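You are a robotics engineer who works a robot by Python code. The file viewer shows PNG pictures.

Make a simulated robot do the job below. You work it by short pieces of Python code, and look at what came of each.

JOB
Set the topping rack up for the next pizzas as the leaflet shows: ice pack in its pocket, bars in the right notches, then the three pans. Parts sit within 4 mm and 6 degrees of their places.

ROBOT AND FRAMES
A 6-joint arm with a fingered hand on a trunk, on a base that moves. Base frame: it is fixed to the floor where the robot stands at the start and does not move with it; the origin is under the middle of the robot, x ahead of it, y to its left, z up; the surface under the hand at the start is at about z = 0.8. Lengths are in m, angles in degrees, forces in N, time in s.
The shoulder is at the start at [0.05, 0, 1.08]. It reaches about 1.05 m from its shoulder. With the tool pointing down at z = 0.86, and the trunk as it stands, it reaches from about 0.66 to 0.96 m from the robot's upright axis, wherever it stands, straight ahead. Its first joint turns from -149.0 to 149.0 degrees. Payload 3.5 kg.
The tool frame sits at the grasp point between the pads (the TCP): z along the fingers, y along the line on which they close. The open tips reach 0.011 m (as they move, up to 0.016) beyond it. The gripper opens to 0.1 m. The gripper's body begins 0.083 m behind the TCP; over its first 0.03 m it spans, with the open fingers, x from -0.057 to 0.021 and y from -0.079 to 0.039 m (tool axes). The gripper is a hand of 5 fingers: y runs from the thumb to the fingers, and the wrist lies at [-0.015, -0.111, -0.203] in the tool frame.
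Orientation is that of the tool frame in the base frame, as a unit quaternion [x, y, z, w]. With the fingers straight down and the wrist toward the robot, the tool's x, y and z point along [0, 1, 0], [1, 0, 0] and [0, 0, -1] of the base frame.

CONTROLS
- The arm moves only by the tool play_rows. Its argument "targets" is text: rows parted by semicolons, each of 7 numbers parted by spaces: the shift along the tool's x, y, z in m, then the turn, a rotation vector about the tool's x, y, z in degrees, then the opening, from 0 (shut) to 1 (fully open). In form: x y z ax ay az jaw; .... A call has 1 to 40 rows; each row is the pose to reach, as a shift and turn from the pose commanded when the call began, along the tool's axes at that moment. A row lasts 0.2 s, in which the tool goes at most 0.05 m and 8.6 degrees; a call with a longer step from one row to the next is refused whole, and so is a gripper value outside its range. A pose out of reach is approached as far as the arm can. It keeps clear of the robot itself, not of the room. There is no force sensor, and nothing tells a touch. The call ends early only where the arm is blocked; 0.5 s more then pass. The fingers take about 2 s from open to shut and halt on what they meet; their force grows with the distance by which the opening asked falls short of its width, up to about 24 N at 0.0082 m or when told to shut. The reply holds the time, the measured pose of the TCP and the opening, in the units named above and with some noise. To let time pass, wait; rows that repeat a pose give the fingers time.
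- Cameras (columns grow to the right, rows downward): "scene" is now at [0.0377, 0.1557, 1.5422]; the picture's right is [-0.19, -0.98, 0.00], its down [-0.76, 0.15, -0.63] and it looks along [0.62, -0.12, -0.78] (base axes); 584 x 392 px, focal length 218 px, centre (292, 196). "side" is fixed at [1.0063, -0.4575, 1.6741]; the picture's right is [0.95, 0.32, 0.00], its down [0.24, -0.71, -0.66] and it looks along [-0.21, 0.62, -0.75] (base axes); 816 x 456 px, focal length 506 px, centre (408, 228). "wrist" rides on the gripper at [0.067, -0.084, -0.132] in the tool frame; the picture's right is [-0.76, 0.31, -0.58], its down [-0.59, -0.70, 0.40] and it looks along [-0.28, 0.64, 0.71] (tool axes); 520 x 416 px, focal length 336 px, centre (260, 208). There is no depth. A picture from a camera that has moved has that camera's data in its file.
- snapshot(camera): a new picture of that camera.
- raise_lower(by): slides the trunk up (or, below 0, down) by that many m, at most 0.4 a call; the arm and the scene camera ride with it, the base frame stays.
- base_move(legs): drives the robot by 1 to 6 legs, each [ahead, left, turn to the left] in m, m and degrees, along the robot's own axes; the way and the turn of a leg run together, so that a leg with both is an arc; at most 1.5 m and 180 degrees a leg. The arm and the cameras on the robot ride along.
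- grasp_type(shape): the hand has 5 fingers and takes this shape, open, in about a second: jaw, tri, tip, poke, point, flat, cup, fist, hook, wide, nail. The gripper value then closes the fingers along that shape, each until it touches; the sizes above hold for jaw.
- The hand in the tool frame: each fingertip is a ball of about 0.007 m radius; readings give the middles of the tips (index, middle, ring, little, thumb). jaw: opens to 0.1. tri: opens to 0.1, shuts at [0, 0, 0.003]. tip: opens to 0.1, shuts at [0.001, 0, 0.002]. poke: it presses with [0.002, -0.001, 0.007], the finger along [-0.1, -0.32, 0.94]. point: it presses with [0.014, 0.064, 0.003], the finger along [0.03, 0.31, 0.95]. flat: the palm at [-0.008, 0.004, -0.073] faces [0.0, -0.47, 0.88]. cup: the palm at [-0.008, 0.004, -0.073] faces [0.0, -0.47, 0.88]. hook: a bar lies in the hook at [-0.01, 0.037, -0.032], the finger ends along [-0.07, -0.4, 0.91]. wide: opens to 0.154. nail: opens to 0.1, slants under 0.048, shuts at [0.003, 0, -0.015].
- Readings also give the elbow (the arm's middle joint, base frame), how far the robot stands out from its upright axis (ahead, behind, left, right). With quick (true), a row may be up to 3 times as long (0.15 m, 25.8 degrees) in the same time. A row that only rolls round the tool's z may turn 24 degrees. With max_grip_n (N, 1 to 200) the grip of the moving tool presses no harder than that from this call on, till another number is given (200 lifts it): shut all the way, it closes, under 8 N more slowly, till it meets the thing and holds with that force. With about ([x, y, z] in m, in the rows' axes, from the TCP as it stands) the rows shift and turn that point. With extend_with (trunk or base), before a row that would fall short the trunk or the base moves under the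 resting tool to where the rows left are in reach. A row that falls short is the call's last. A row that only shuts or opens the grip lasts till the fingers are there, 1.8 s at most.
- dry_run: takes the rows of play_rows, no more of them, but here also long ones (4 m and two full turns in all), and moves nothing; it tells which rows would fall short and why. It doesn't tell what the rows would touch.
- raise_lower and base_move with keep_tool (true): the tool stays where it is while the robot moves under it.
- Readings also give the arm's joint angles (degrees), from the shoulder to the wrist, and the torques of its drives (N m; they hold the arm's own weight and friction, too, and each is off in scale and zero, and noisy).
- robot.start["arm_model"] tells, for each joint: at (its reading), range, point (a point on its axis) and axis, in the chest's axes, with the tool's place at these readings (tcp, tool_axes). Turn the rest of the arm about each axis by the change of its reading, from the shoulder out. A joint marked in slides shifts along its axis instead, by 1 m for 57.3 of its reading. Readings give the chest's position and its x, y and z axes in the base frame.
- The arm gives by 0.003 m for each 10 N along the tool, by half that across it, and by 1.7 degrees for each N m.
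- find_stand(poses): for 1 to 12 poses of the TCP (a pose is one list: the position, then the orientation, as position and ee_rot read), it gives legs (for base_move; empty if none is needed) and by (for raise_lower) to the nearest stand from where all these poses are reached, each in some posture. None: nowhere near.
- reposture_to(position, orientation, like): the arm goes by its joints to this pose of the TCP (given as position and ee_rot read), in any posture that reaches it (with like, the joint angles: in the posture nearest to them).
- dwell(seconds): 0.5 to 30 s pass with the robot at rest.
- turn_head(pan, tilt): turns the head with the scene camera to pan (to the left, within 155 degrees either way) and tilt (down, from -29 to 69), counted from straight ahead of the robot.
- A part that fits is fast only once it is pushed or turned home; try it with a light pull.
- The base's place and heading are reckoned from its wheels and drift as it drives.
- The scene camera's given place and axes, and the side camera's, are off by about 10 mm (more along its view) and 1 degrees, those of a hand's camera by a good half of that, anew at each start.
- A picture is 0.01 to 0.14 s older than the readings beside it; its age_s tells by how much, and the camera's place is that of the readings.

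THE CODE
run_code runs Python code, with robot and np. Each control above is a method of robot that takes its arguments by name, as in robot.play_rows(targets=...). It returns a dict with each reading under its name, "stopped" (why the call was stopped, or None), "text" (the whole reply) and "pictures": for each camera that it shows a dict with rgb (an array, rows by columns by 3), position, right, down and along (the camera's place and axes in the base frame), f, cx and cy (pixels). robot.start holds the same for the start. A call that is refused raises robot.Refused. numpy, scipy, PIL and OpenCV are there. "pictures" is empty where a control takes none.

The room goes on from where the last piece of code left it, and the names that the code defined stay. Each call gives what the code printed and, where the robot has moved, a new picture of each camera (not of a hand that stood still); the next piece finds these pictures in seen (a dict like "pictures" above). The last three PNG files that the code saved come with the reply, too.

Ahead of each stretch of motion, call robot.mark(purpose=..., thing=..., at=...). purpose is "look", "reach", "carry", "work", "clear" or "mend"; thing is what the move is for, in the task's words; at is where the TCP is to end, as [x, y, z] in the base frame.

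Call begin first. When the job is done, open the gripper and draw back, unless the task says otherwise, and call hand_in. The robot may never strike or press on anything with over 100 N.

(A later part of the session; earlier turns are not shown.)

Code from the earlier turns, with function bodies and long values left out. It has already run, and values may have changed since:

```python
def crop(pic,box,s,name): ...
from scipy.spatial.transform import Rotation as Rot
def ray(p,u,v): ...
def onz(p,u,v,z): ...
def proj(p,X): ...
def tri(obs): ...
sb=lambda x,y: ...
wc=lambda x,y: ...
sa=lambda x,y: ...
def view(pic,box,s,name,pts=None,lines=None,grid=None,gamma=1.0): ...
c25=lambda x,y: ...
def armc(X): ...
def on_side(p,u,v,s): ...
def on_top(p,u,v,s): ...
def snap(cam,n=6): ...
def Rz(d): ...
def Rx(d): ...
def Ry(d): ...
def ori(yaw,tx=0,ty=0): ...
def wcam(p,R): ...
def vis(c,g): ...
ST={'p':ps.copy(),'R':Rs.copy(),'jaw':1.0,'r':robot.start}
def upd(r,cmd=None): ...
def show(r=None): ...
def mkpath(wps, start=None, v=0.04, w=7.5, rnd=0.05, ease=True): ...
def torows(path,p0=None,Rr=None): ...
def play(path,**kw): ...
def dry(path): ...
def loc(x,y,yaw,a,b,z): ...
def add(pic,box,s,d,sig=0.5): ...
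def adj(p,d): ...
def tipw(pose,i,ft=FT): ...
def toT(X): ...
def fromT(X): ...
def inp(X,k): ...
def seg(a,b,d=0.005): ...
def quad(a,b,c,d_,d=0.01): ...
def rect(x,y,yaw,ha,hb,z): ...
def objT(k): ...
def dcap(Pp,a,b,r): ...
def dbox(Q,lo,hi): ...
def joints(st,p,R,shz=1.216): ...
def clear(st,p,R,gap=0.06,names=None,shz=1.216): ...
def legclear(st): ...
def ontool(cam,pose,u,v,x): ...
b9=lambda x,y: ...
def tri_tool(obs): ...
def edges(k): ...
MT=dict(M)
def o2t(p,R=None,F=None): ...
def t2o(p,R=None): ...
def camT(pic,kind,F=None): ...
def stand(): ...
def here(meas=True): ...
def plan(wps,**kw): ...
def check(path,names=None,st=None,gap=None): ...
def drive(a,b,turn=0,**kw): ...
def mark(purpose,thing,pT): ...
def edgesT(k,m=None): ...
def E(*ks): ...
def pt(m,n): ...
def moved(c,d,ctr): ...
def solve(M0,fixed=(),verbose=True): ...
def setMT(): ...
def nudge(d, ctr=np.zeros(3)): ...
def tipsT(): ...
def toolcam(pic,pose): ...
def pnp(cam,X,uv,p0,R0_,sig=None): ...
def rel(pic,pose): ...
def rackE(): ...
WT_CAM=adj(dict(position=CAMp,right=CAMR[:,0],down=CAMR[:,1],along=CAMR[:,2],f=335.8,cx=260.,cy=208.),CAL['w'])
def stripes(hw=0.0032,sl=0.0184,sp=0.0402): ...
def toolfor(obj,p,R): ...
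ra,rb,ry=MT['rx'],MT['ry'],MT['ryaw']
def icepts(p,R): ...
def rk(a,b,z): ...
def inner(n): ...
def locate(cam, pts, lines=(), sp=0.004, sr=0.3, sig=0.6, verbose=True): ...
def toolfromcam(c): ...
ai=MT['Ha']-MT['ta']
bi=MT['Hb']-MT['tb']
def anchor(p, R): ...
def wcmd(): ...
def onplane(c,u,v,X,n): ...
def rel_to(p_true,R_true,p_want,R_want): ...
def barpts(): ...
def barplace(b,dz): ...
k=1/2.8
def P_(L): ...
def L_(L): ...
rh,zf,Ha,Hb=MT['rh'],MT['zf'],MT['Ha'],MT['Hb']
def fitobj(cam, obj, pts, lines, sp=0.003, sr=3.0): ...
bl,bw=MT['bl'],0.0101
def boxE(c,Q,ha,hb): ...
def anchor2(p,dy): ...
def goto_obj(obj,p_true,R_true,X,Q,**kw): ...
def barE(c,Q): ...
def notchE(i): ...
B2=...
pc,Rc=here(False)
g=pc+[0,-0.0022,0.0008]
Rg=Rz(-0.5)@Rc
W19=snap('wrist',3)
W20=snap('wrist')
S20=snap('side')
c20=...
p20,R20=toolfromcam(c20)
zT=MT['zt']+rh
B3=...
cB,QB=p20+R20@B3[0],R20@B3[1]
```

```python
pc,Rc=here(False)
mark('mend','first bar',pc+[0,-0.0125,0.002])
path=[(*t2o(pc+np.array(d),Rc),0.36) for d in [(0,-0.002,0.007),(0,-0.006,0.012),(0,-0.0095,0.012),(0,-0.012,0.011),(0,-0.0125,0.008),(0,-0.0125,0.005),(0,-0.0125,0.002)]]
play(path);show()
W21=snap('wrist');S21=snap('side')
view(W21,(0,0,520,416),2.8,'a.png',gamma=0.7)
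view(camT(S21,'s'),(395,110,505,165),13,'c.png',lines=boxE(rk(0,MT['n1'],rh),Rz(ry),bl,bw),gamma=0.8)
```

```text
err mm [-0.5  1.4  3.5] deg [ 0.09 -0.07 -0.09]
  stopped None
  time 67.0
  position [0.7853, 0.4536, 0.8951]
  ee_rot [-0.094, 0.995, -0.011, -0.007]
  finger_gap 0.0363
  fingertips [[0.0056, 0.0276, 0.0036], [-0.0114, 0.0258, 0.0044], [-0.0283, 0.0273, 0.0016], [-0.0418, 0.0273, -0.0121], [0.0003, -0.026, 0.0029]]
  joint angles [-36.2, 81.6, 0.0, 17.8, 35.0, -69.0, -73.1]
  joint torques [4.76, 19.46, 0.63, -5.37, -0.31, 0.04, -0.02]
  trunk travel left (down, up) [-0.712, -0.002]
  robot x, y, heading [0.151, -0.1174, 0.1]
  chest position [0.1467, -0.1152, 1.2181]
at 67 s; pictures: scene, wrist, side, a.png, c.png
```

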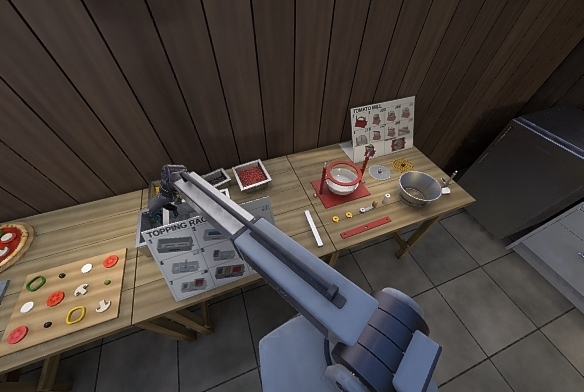

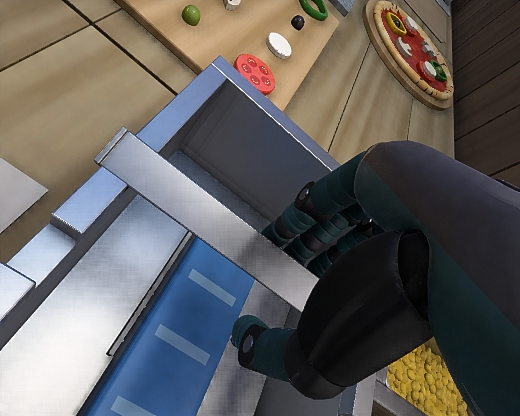

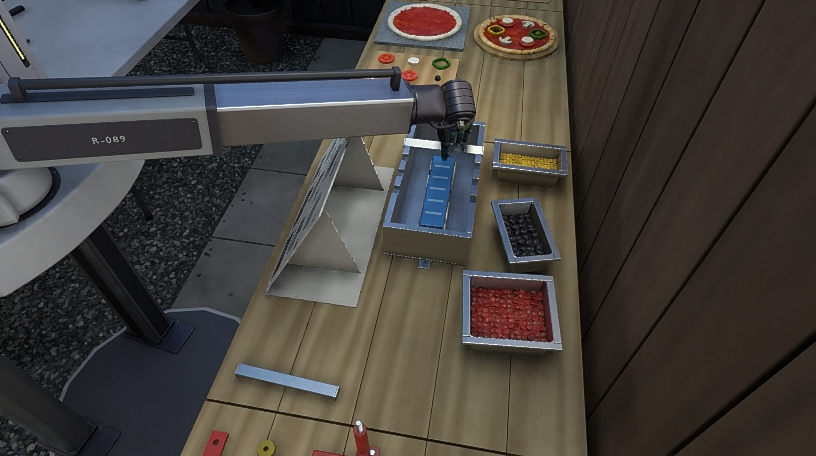

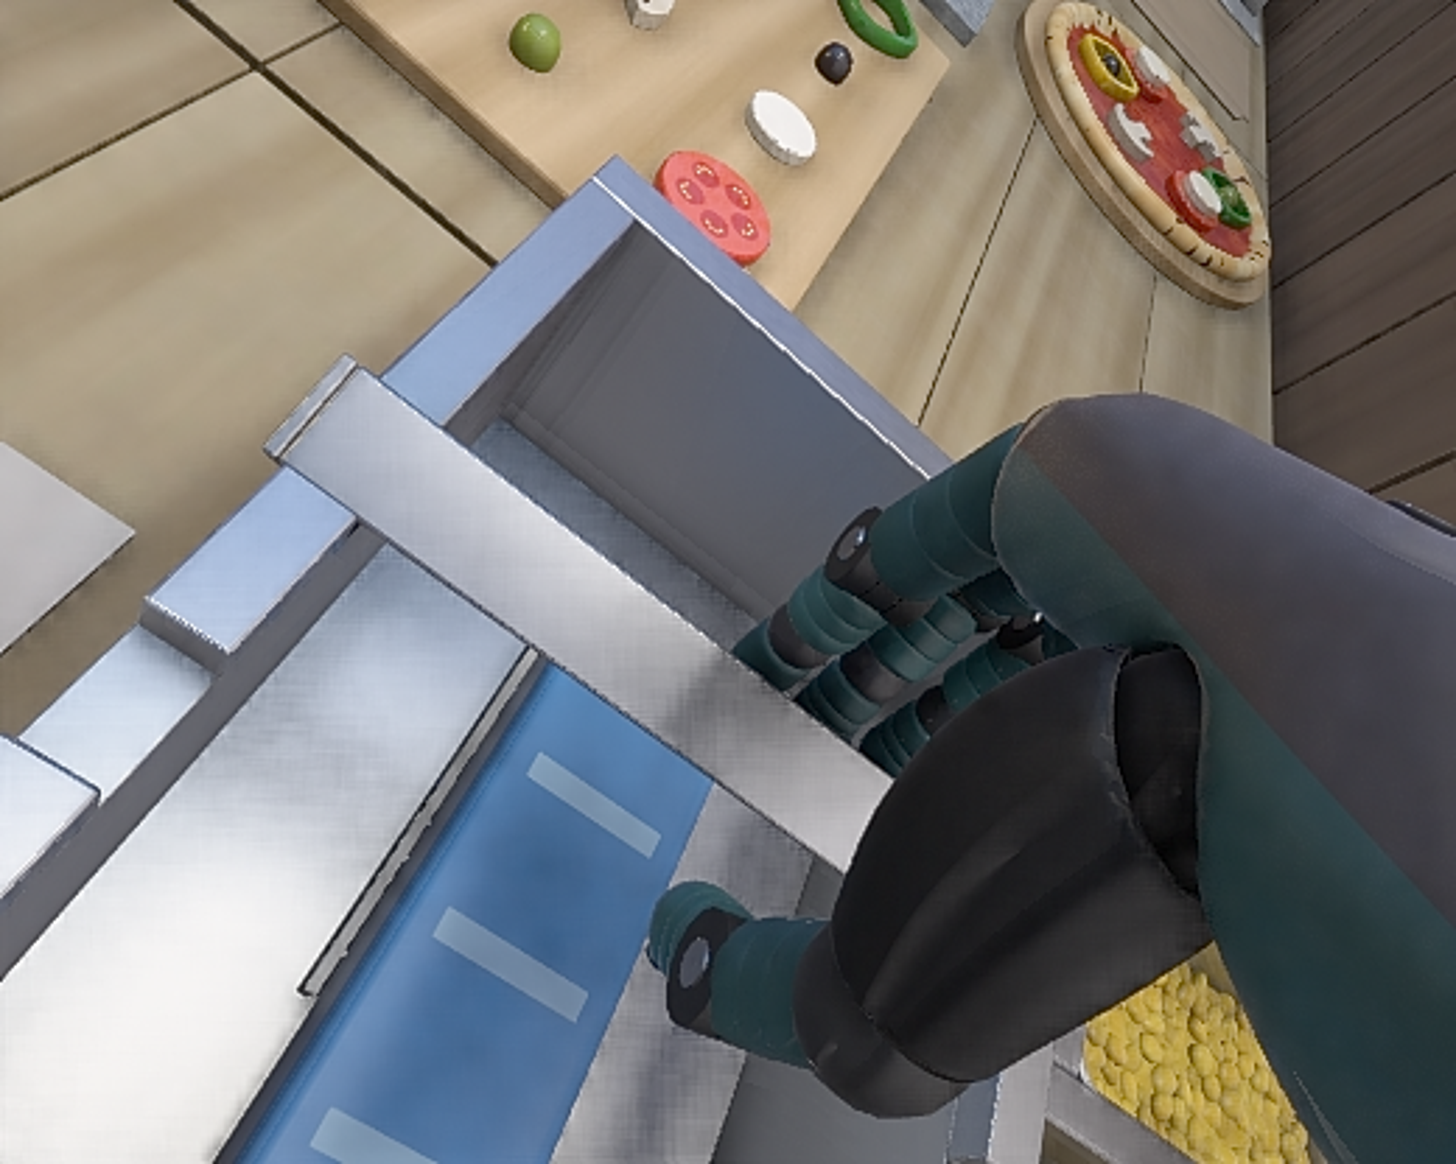

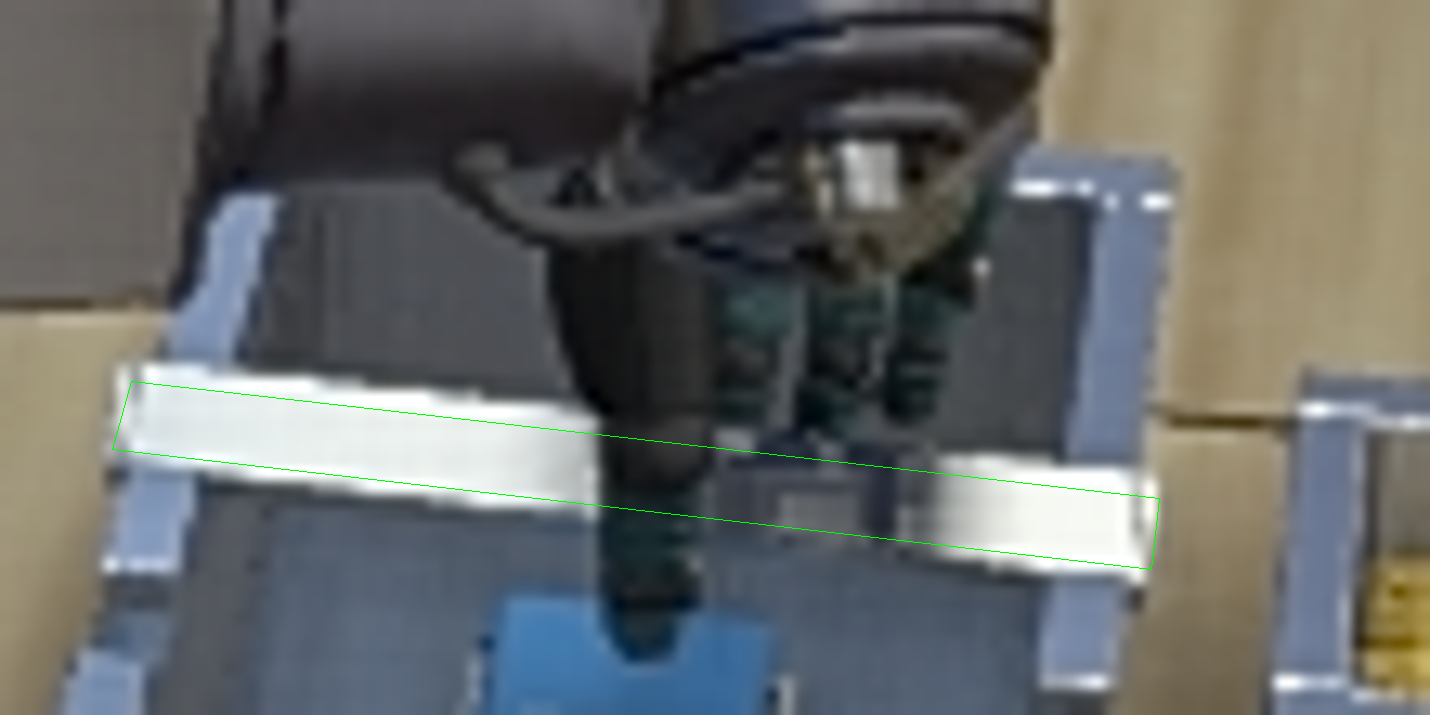

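```python
pc,Rc=here(False)
mark('mend','first bar',pc+[0,-0.0065,0.010])
path=[(*t2o(pc+np.array(d),Rc),0.36) for d in [(0,0.008,0.003),(0,0.008,0.016),(0,0.002,0.025),(0,-0.007,0.026)]]
play(path)
W22=snap('wrist');S22=snap('side')
view(W22,(0,0,520,416),2.8,'a.png',gamma=0.7)
view(camT(S22,'s'),(395,110,505,165),13,'c.png',lines=boxE(rk(0,MT['n1'],rh),Rz(ry),bl,bw),gamma=0.8)
print(np.array(tipsT()))
```

```text
err mm [-0.4 -0.3  4.3] deg [ 0.09 -0.07  0.14]
[[-0.0021  0.0869  0.9181]
 [ 0.0158  0.0873  0.9176]
 [ 0.0323  0.0899  0.9211]
 [ 0.0462  0.0909  0.9328]
 [ 0.0056  0.036   0.9195]]
at 68 s; pictures: scene, wrist, side, a.png, c.png
```

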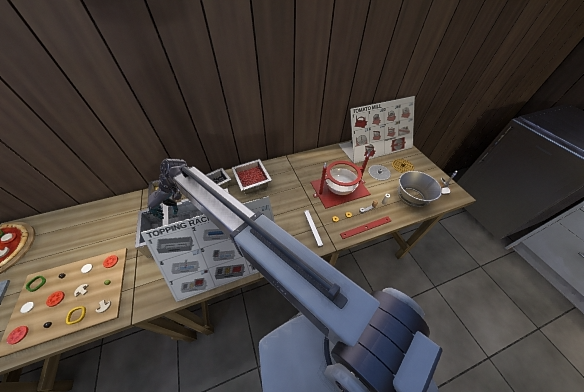

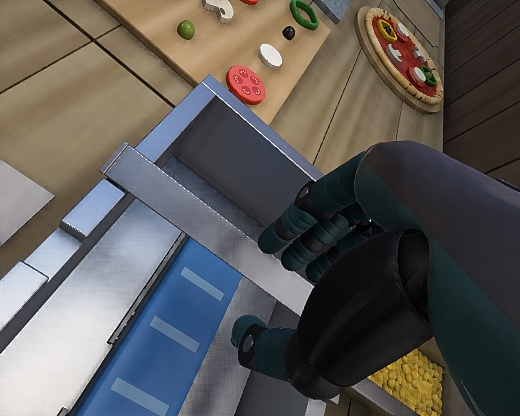

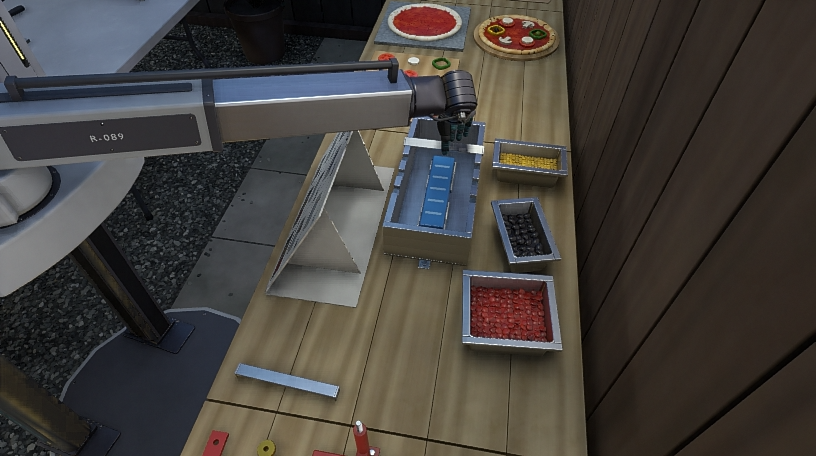

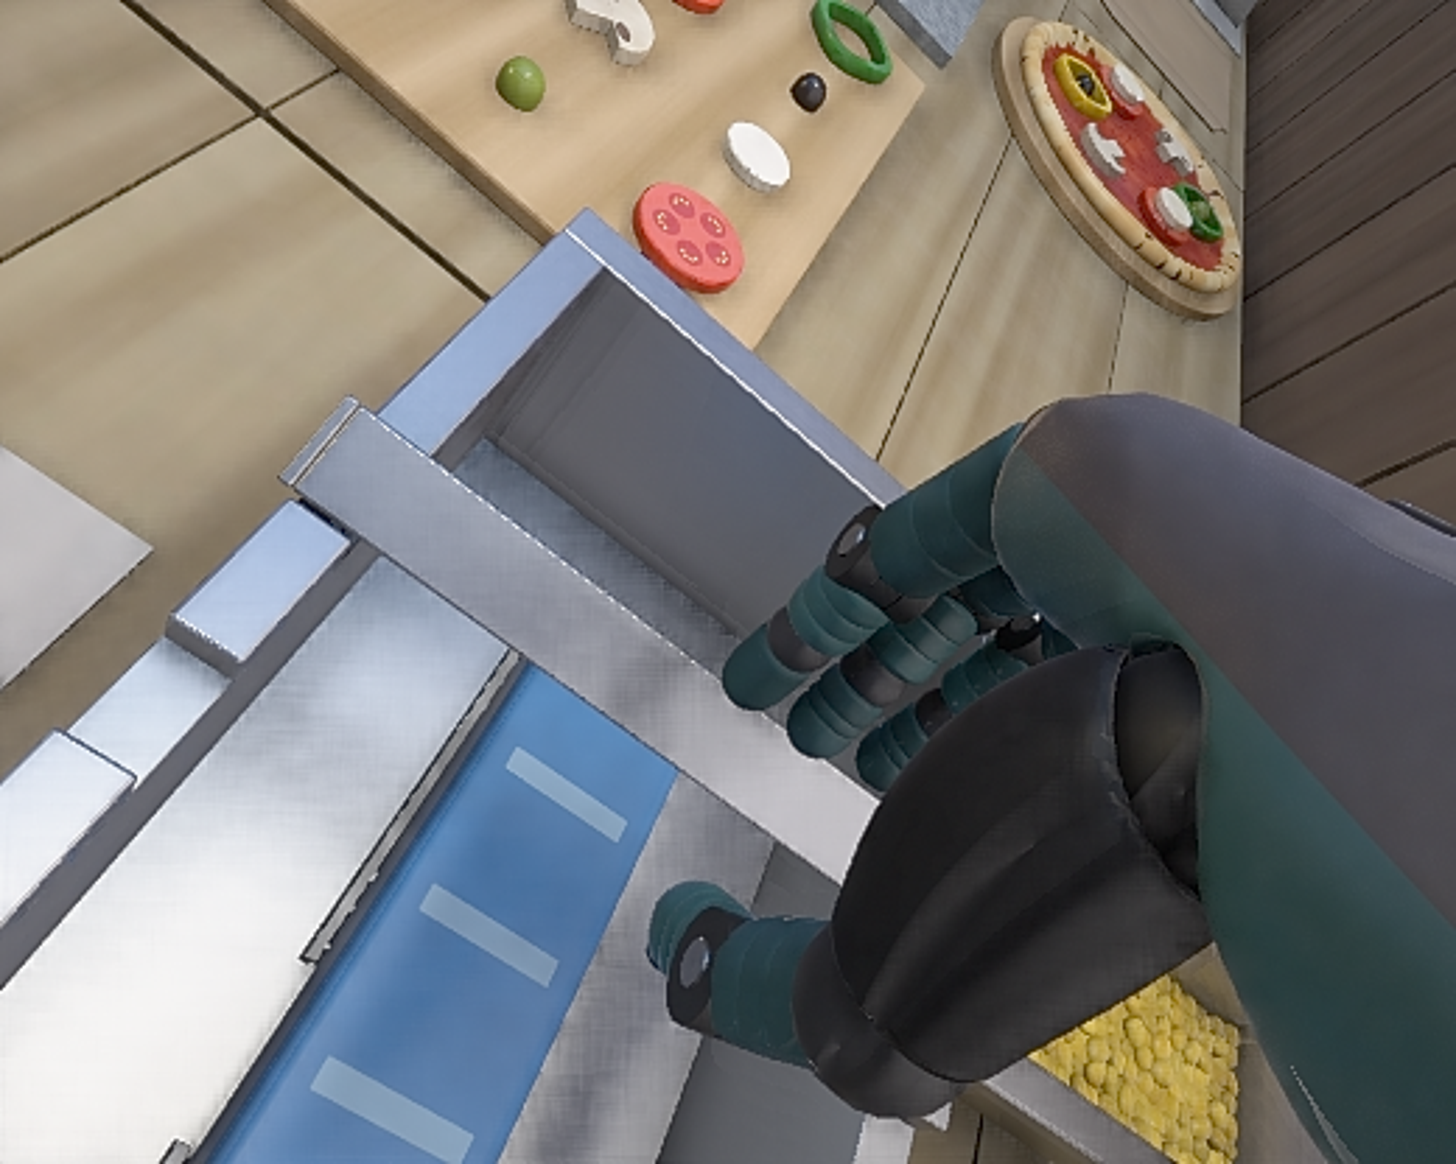

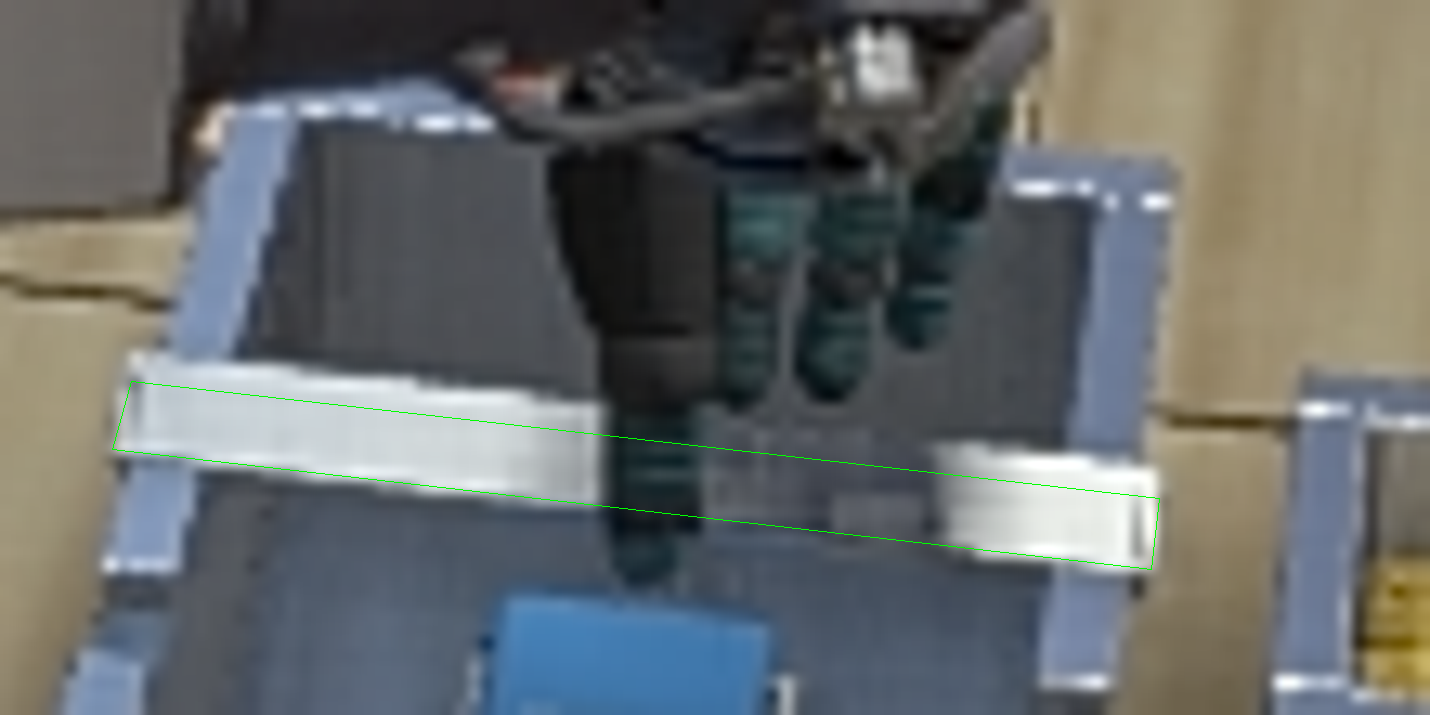

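```python
pc,Rc=here(False)
path=[(*t2o(pc+np.array(d),Rc),0.36) for d in [(0,0,-0.004),(0,-0.0003,-0.007),(0,-0.0007,-0.009),(0,-0.001,-0.011)]]
play(path);show()
W23=snap('wrist');S23=snap('side')
view(W23,(0,0,520,416),2.8,'a.png',gamma=0.7)
view(camT(S23,'s'),(395,110,505,165),13,'c.png',lines=boxE(rk(0,MT['n1'],rh),Rz(ry),bl,bw),gamma=0.8)
print(np.array(tipsT()))
```

```text
err mm [-1.4 -2.   5.6] deg [ 0.32 -0.05  0.02]
  stopped None
  time 69.5
  position [0.7857, 0.4423, 0.9122]
  ee_rot [-0.095, 0.995, -0.009, -0.007]
  finger_gap 0.0338
  fingertips [[0.0061, 0.0229, 0.003], [-0.0108, 0.0242, 0.0035], [-0.0281, 0.0269, -0.0002], [-0.0418, 0.0273, -0.0121], [0.0003, -0.026, 0.0029]]
  joint angles [-35.5, 82.7, 0.0, 17.4, 34.9, -70.2, -73.0]
  joint torques [-0.58, 16.55, 0.2, -0.87, 0.42, 0.47, -0.02]
  trunk travel left (down, up) [-0.712, -0.002]
  robot x, y, heading [0.151, -0.1175, 0.1]
  chest position [0.146, -0.1167, 1.217]
[[-0.0029  0.0823  0.9089]
 [ 0.0139  0.0841  0.9081]
 [ 0.0312  0.0874  0.9115]
 [ 0.0451  0.0884  0.9232]
 [ 0.0043  0.0336  0.9097]]
at 69 s; pictures: scene, wrist, side, a.png, c.png
```

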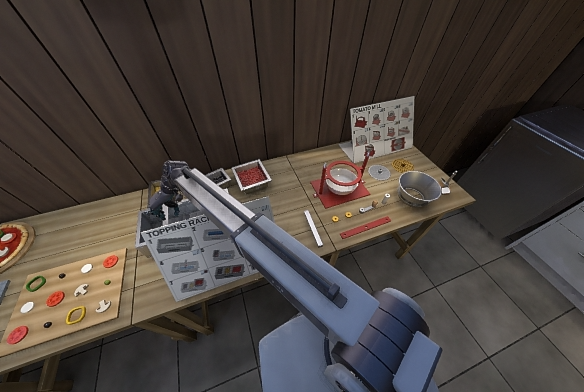

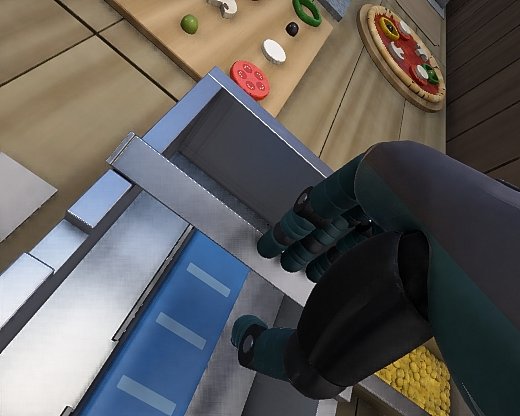

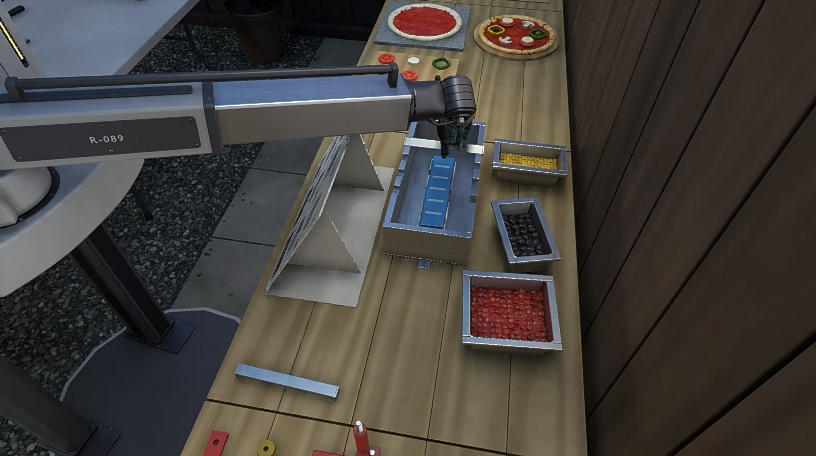

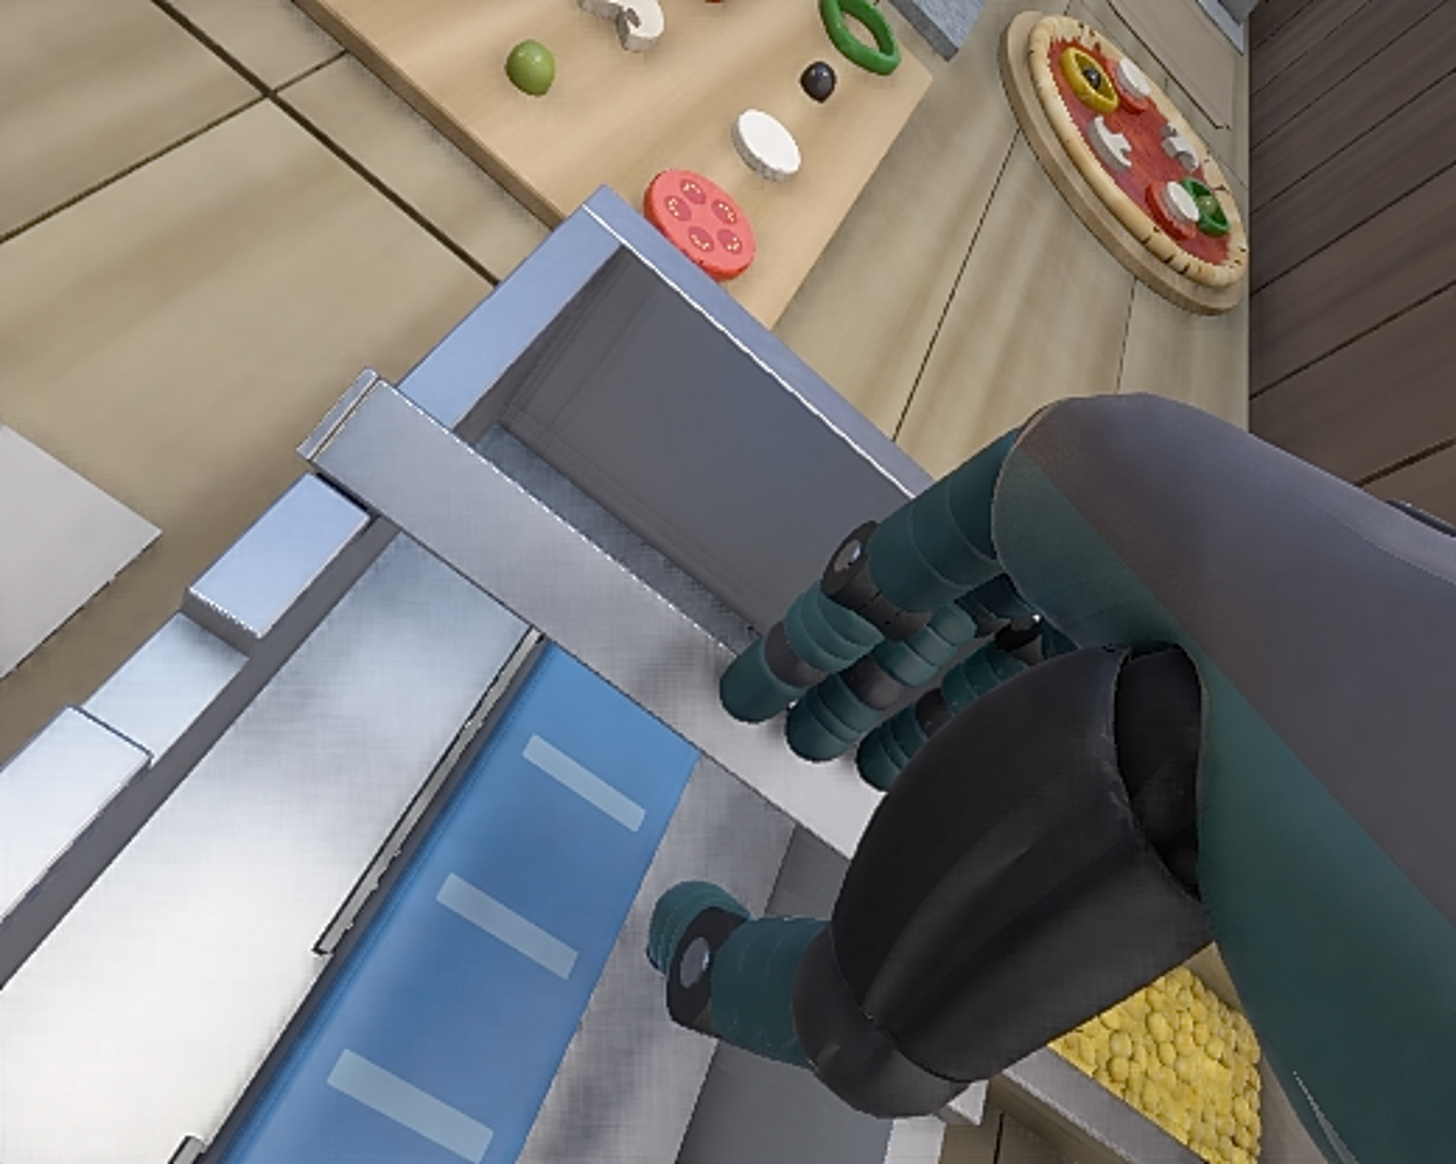

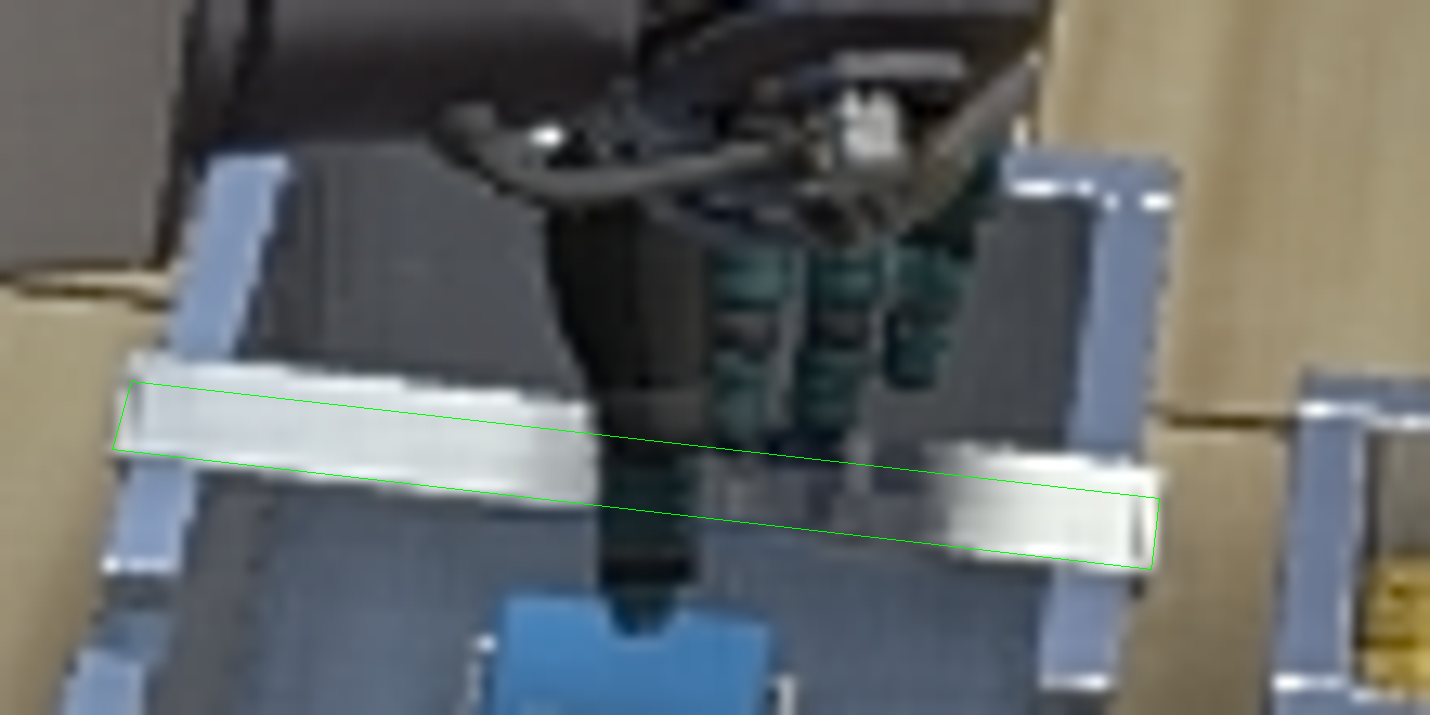

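```python
MT['nw']=0.023;MT['n1']=0.081;MT['n2']=0.027
c22=locate(camT(W22,'w'),P_([(pt(MT,'rack.NL'),587,208),(pt(MT,'racki.NL'),605,270),(pt(MT,'tn.1'),292,498),(inner('tn.1'),351,540),(pt(MT,'tn.2'),170,615),(inner('tn.2'),240,661),(pt(MT,'tn.3'),59,729),(inner('tn.3'),137,777),(pt(MT,'floor.NL'),484,436),(pt(MT,'pe.NL'),310,955)]),
  L_([(rk(ai,0,zf),rk(ai,.1,zf),772,845),(rk(ai,0,zf),rk(ai,.1,zf),660,1160),(rk(ai,0,rh),rk(ai,.1,rh),855,1160),(rk(0,Hb,rh),rk(.1,Hb,rh),903,486),(rk(0,bi,rh),rk(.1,bi,rh),880,504)]),sp=0.005,sr=np.array([.3,.3,.5]))
p22,R22=toolfromcam(c22);print(p22,'cmd then',pc)
B4=fitobj(WT_CAM,(R22.T@(cB-p22),R22.T@QB),P_([((bl,bw,0),278,478),((bl,-bw,0),351,395),((-bl,bw,0),946,1130)]),L_([((bl,-bw,0),(-bl,-bw,0),715,678),((bl,-bw,0),(-bl,-bw,0),878,798),((bl,bw,0),(-bl,bw,0),838,882)]),sp=0.003,sr=np.array([10,0.7,2]))
cB,QB=p22+R22@B4[0],R22@B4[1];print('bar',cB,np.degrees(Rot.from_matrix(QB@Rz(180+ry).T).as_rotvec()))
for s in(1,-1): print([np.round(cB+QB@[s*0.085,y,z],4) for y,z in((bw,0),(-bw,0),(bw,-0.01),(-bw,-0.01))])
off=pc-p22   # commanded minus true
print(off, np.degrees(Rot.from_matrix(ori(90).T@R22).as_rotvec()))
gp=np.array([-0.033,0.0822,0.8965])
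piv=np.array([-0.033,0.0815,0.8928])
def rolled(p,R,piv,deg,d=(0,0,0)):
    Q=Rx(-deg);return piv+Q@(p-piv)+np.array(d),Q@R
for dg in(0,10,22): print(clear(stand(),*rolled(gp+off,Rc,piv+off,dg),0.02))
```

```text
shift mm [3.5 0.5 0.8] turn [-0.27  0.12  0.39] rms 1.89 sd [0.6 0.5 0.7]
[-0.1 -0.2 -0.1 -1.3 -0.9  0.1  0.2  1.1 -0.4  0.4  0.3  1.2 -0.3 -1.6  1.  -0.7  0.3  0.6  0.1 -0.2  0.   2.5 -8.5 -0.3 -0.5]
[0.0081 0.062  0.9206] cmd then [0.0056 0.0624 0.9176]
obj shift [-1.4  3.9 15.2] [-3.69  3.33 -4.68] sd [0.4 0.1 1. ] [4.04 0.58 0.14] [  2.1  -4.8   4.8  -4.2  17.2 -17.9  -6.  -13.4 -16.9]
bar [0.002  0.0684 0.9082] [34.9405 -0.5046 -5.2211]
[array([-0.0835,  0.0678,  0.9041]), array([-0.0818,  0.0842,  0.9157]), array([-0.0832,  0.0735,  0.8959]), array([-0.0815,  0.09  ,  0.9075])]
[array([0.0858, 0.0526, 0.9008]), array([0.0875, 0.0691, 0.9123]), array([0.0861, 0.0583, 0.8926]), array([0.0878, 0.0748, 0.9041])]
[-0.0025  0.0003 -0.003 ] [ 1.4645  1.01   -2.1088]
{'L': np.float64(0.759), 'j5': 34, 'j6': 67, 'j7': -71, 'leaf': (16, 'slide'), 'rack': (29, 'fing'), 'ice': (50, 'fing')}
{'L': np.float64(0.776), 'j5': 24, 'j6': 71, 'j7': -64, 'leaf': (28, 'slide'), 'rack': (29, 'fing'), 'ice': (47, 'fing')}
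{'L': np.float64(0.802), 'j5': 12, 'j6': 77, 'j7': -58, 'leaf': (35, 'slide'), 'rack': (29, 'fing'), 'ice': (43, 'fing')}
at 69 s; pictures: none, as the robot has not moved
```

```python
c22=locate(camT(W22,'w'),P_([(pt(MT,'rack.NL'),587,208),(pt(MT,'racki.NL'),605,270),(pt(MT,'tn.1'),292,498),(inner('tn.1'),351,540),(pt(MT,'tn.2'),170,615),(inner('tn.2'),240,661),(pt(MT,'tn.3'),59,729),(inner('tn.3'),137,777),(pt(MT,'floor.NL'),484,436),(pt(MT,'pe.NL'),310,955)]),
  L_([(rk(ai,0,zf),rk(ai,.1,zf),772,845),(rk(ai,0,zf),rk(ai,.1,zf),660,1160),(rk(0,Hb,rh),rk(.1,Hb,rh),903,486),(rk(0,bi,rh),rk(.1,bi,rh),880,504)]),sp=0.005,sr=np.array([.3,.3,.5]))
p22,R22=toolfromcam(c22);print(p22,'cmd then',pc)
cB,QB=p20+R20@B3[0],Rz(180+ry)@Rx(-31)
B4=fitobj(WT_CAM,(R22.T@(cB-p22),R22.T@QB),P_([((bl,bw,0),278,478),((bl,-bw,0),351,395)]),L_([((bl,-bw,0),(-bl,-bw,0),715,678),((bl,-bw,0),(-bl,-bw,0),878,798),((bl,bw,0),(-bl,bw,0),838,882)]),sp=0.002,sr=np.array([10,0.5,2]))
cB,QB=p22+R22@B4[0],R22@B4[1];print('bar',cB,np.degrees(Rot.from_matrix(QB@Rz(180+ry).T).as_rotvec()))
for s in(1,-1): print([np.round(cB+QB@[s*0.085,y,z],4) for y,z in((bw,0),(-bw,0),(bw,-0.01),(-bw,-0.01))])
off=pc-p22;print(off, np.degrees(Rot.from_matrix(ori(90).T@R22).as_rotvec()))
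view(c22,(0,0,520,416),2.8,'a.png',gamma=0.7,lines=barE(cB,QB)+notchE(0)+notchE(1)+[[rk(ai,0,rh),rk(ai,Hb,rh)],[rk(Ha,0,rh),rk(Ha,Hb,rh)]])
```

```text
shift mm [ 3.2  0.1 -0.6] turn [-0.03  0.13  0.3 ] rms 0.74 sd [0.6 0.4 0.7]
[-0.1 -0.4 -0.  -1.6 -0.7 -0.2  0.5  0.9 -0.4  0.4  0.6  1.2 -0.5 -1.4  1.1 -0.5  0.1  0.8  0.2  0.7 -0.5  1.4  0.  -0.2]
[0.0079 0.0621 0.9196] cmd then [0.0056 0.0624 0.9176]
obj shift [-0.3 -1.4  0.6] [ 3.34 -0.11  0.03] sd [0.4 0.2 1.6] [4.64 0.49 0.12] [ 0.3 -0.1 -0.5  0.3  0.8 -0.5 -0.2]
bar [0.0005 0.0805 0.8985] [27.6569  0.057   0.0546]
[array([-0.0845,  0.0716,  0.894 ]), array([-0.0845,  0.0895,  0.9033]), array([-0.0845,  0.0762,  0.8851]), array([-0.0845,  0.0941,  0.8945])]
[array([0.0855, 0.0716, 0.8937]), array([0.0855, 0.0895, 0.9031]), array([0.0855, 0.0762, 0.8849]), array([0.0855, 0.0941, 0.8943])]
[-0.0023  0.0002 -0.002 ] [ 1.215   1.0231 -2.0252]
at 69 s; pictures: a.png
```

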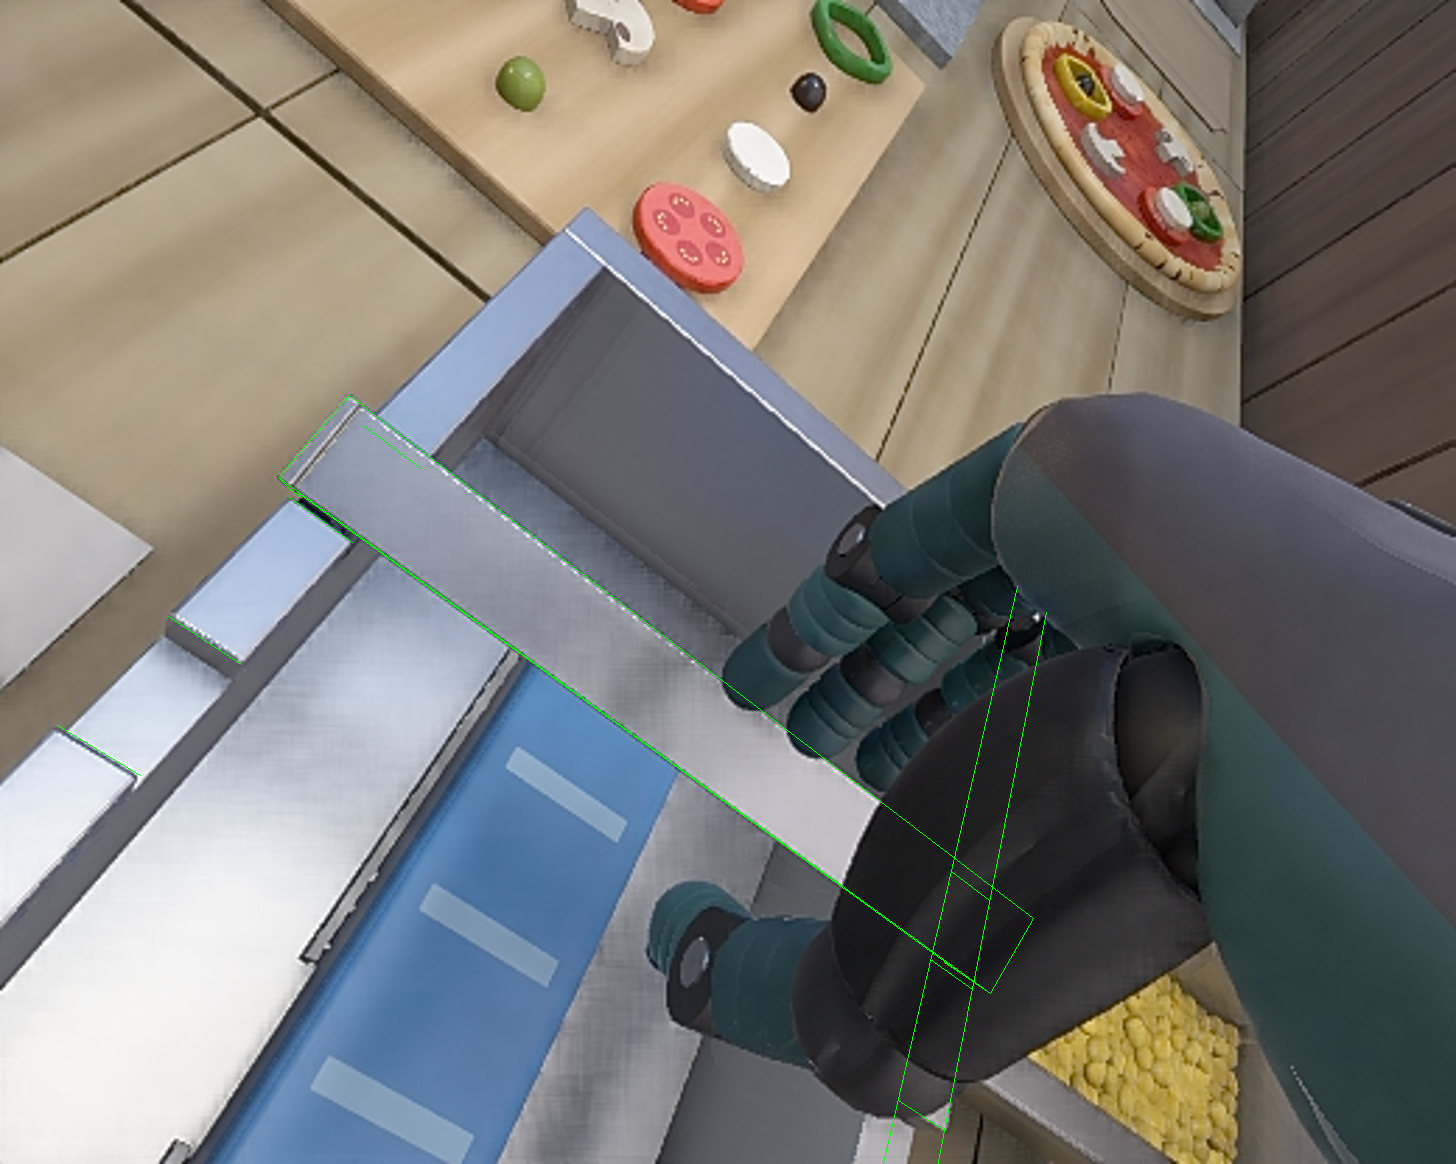

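```python
gp=np.array([-0.033,0.083,0.8965])+off
mark('mend','first bar',gp)
path=plan([(pc+[-0.008,0.003,0.001],Rc,0.36),(gp+[0.006,0,0.02],Rc,0.36),(gp,Rc,0.36)],v=0.018,rnd=0.004)
check(path);play(path)
play(plan([(gp,Rc,0.0)]),max_grip_n=10);show()
W24=snap('wrist');S24=snap('side')
view(W24,(0,0,520,416),2.8,'a.png',gamma=0.7)
view(camT(S24,'s'),(395,110,505,165),13,'c.png',lines=boxE(rk(0,MT['n1'],rh),Rz(ry),bl,bw),gamma=0.8)
print(np.array(tipsT()))
```

```text
rows 6 L 0.759 0.779 j6 67 70 j7 -72 -70 {'leaf': (17, 'slide', 5), 'rack': (28, 'fing', 5), 'ice': (51, 'fing', 5)}
err mm [ 0.  -1.3  2.4] deg [-0.03  0.03 -0.09]
err mm [-0.1 -0.9  2.4] deg [-0.03  0.03 -0.09]
  stopped None
  time 72.7
  position [0.7431, 0.4584, 0.8969]
  ee_rot [-0.094, 0.995, -0.012, -0.008]
  finger_gap 0.0192
  fingertips [[0.0062, 0.0163, 0.0036], [-0.0112, 0.0163, 0.0046], [-0.028, 0.0153, 0.001], [-0.0423, 0.0082, -0.0119], [0.0005, -0.0204, 0.0035]]
  joint angles [-38.5, 81.4, 0.0, 16.1, 34.5, -67.5, -71.2]
  joint torques [1.32, 19.9, 0.57, -4.11, 0.42, 0.19, 0.14]
  trunk travel left (down, up) [-0.712, -0.002]
  robot x, y, heading [0.151, -0.1175, 0.1]
  chest position [0.1461, -0.1163, 1.2174]
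[[-0.0423  0.0984  0.893 ]
 [-0.0249  0.0988  0.8917]
 [-0.008   0.0984  0.895 ]
 [ 0.0067  0.092   0.9078]
 [-0.0356  0.0619  0.8939]]
at 73 s; pictures: scene, wrist, side, a.png, c.png
```

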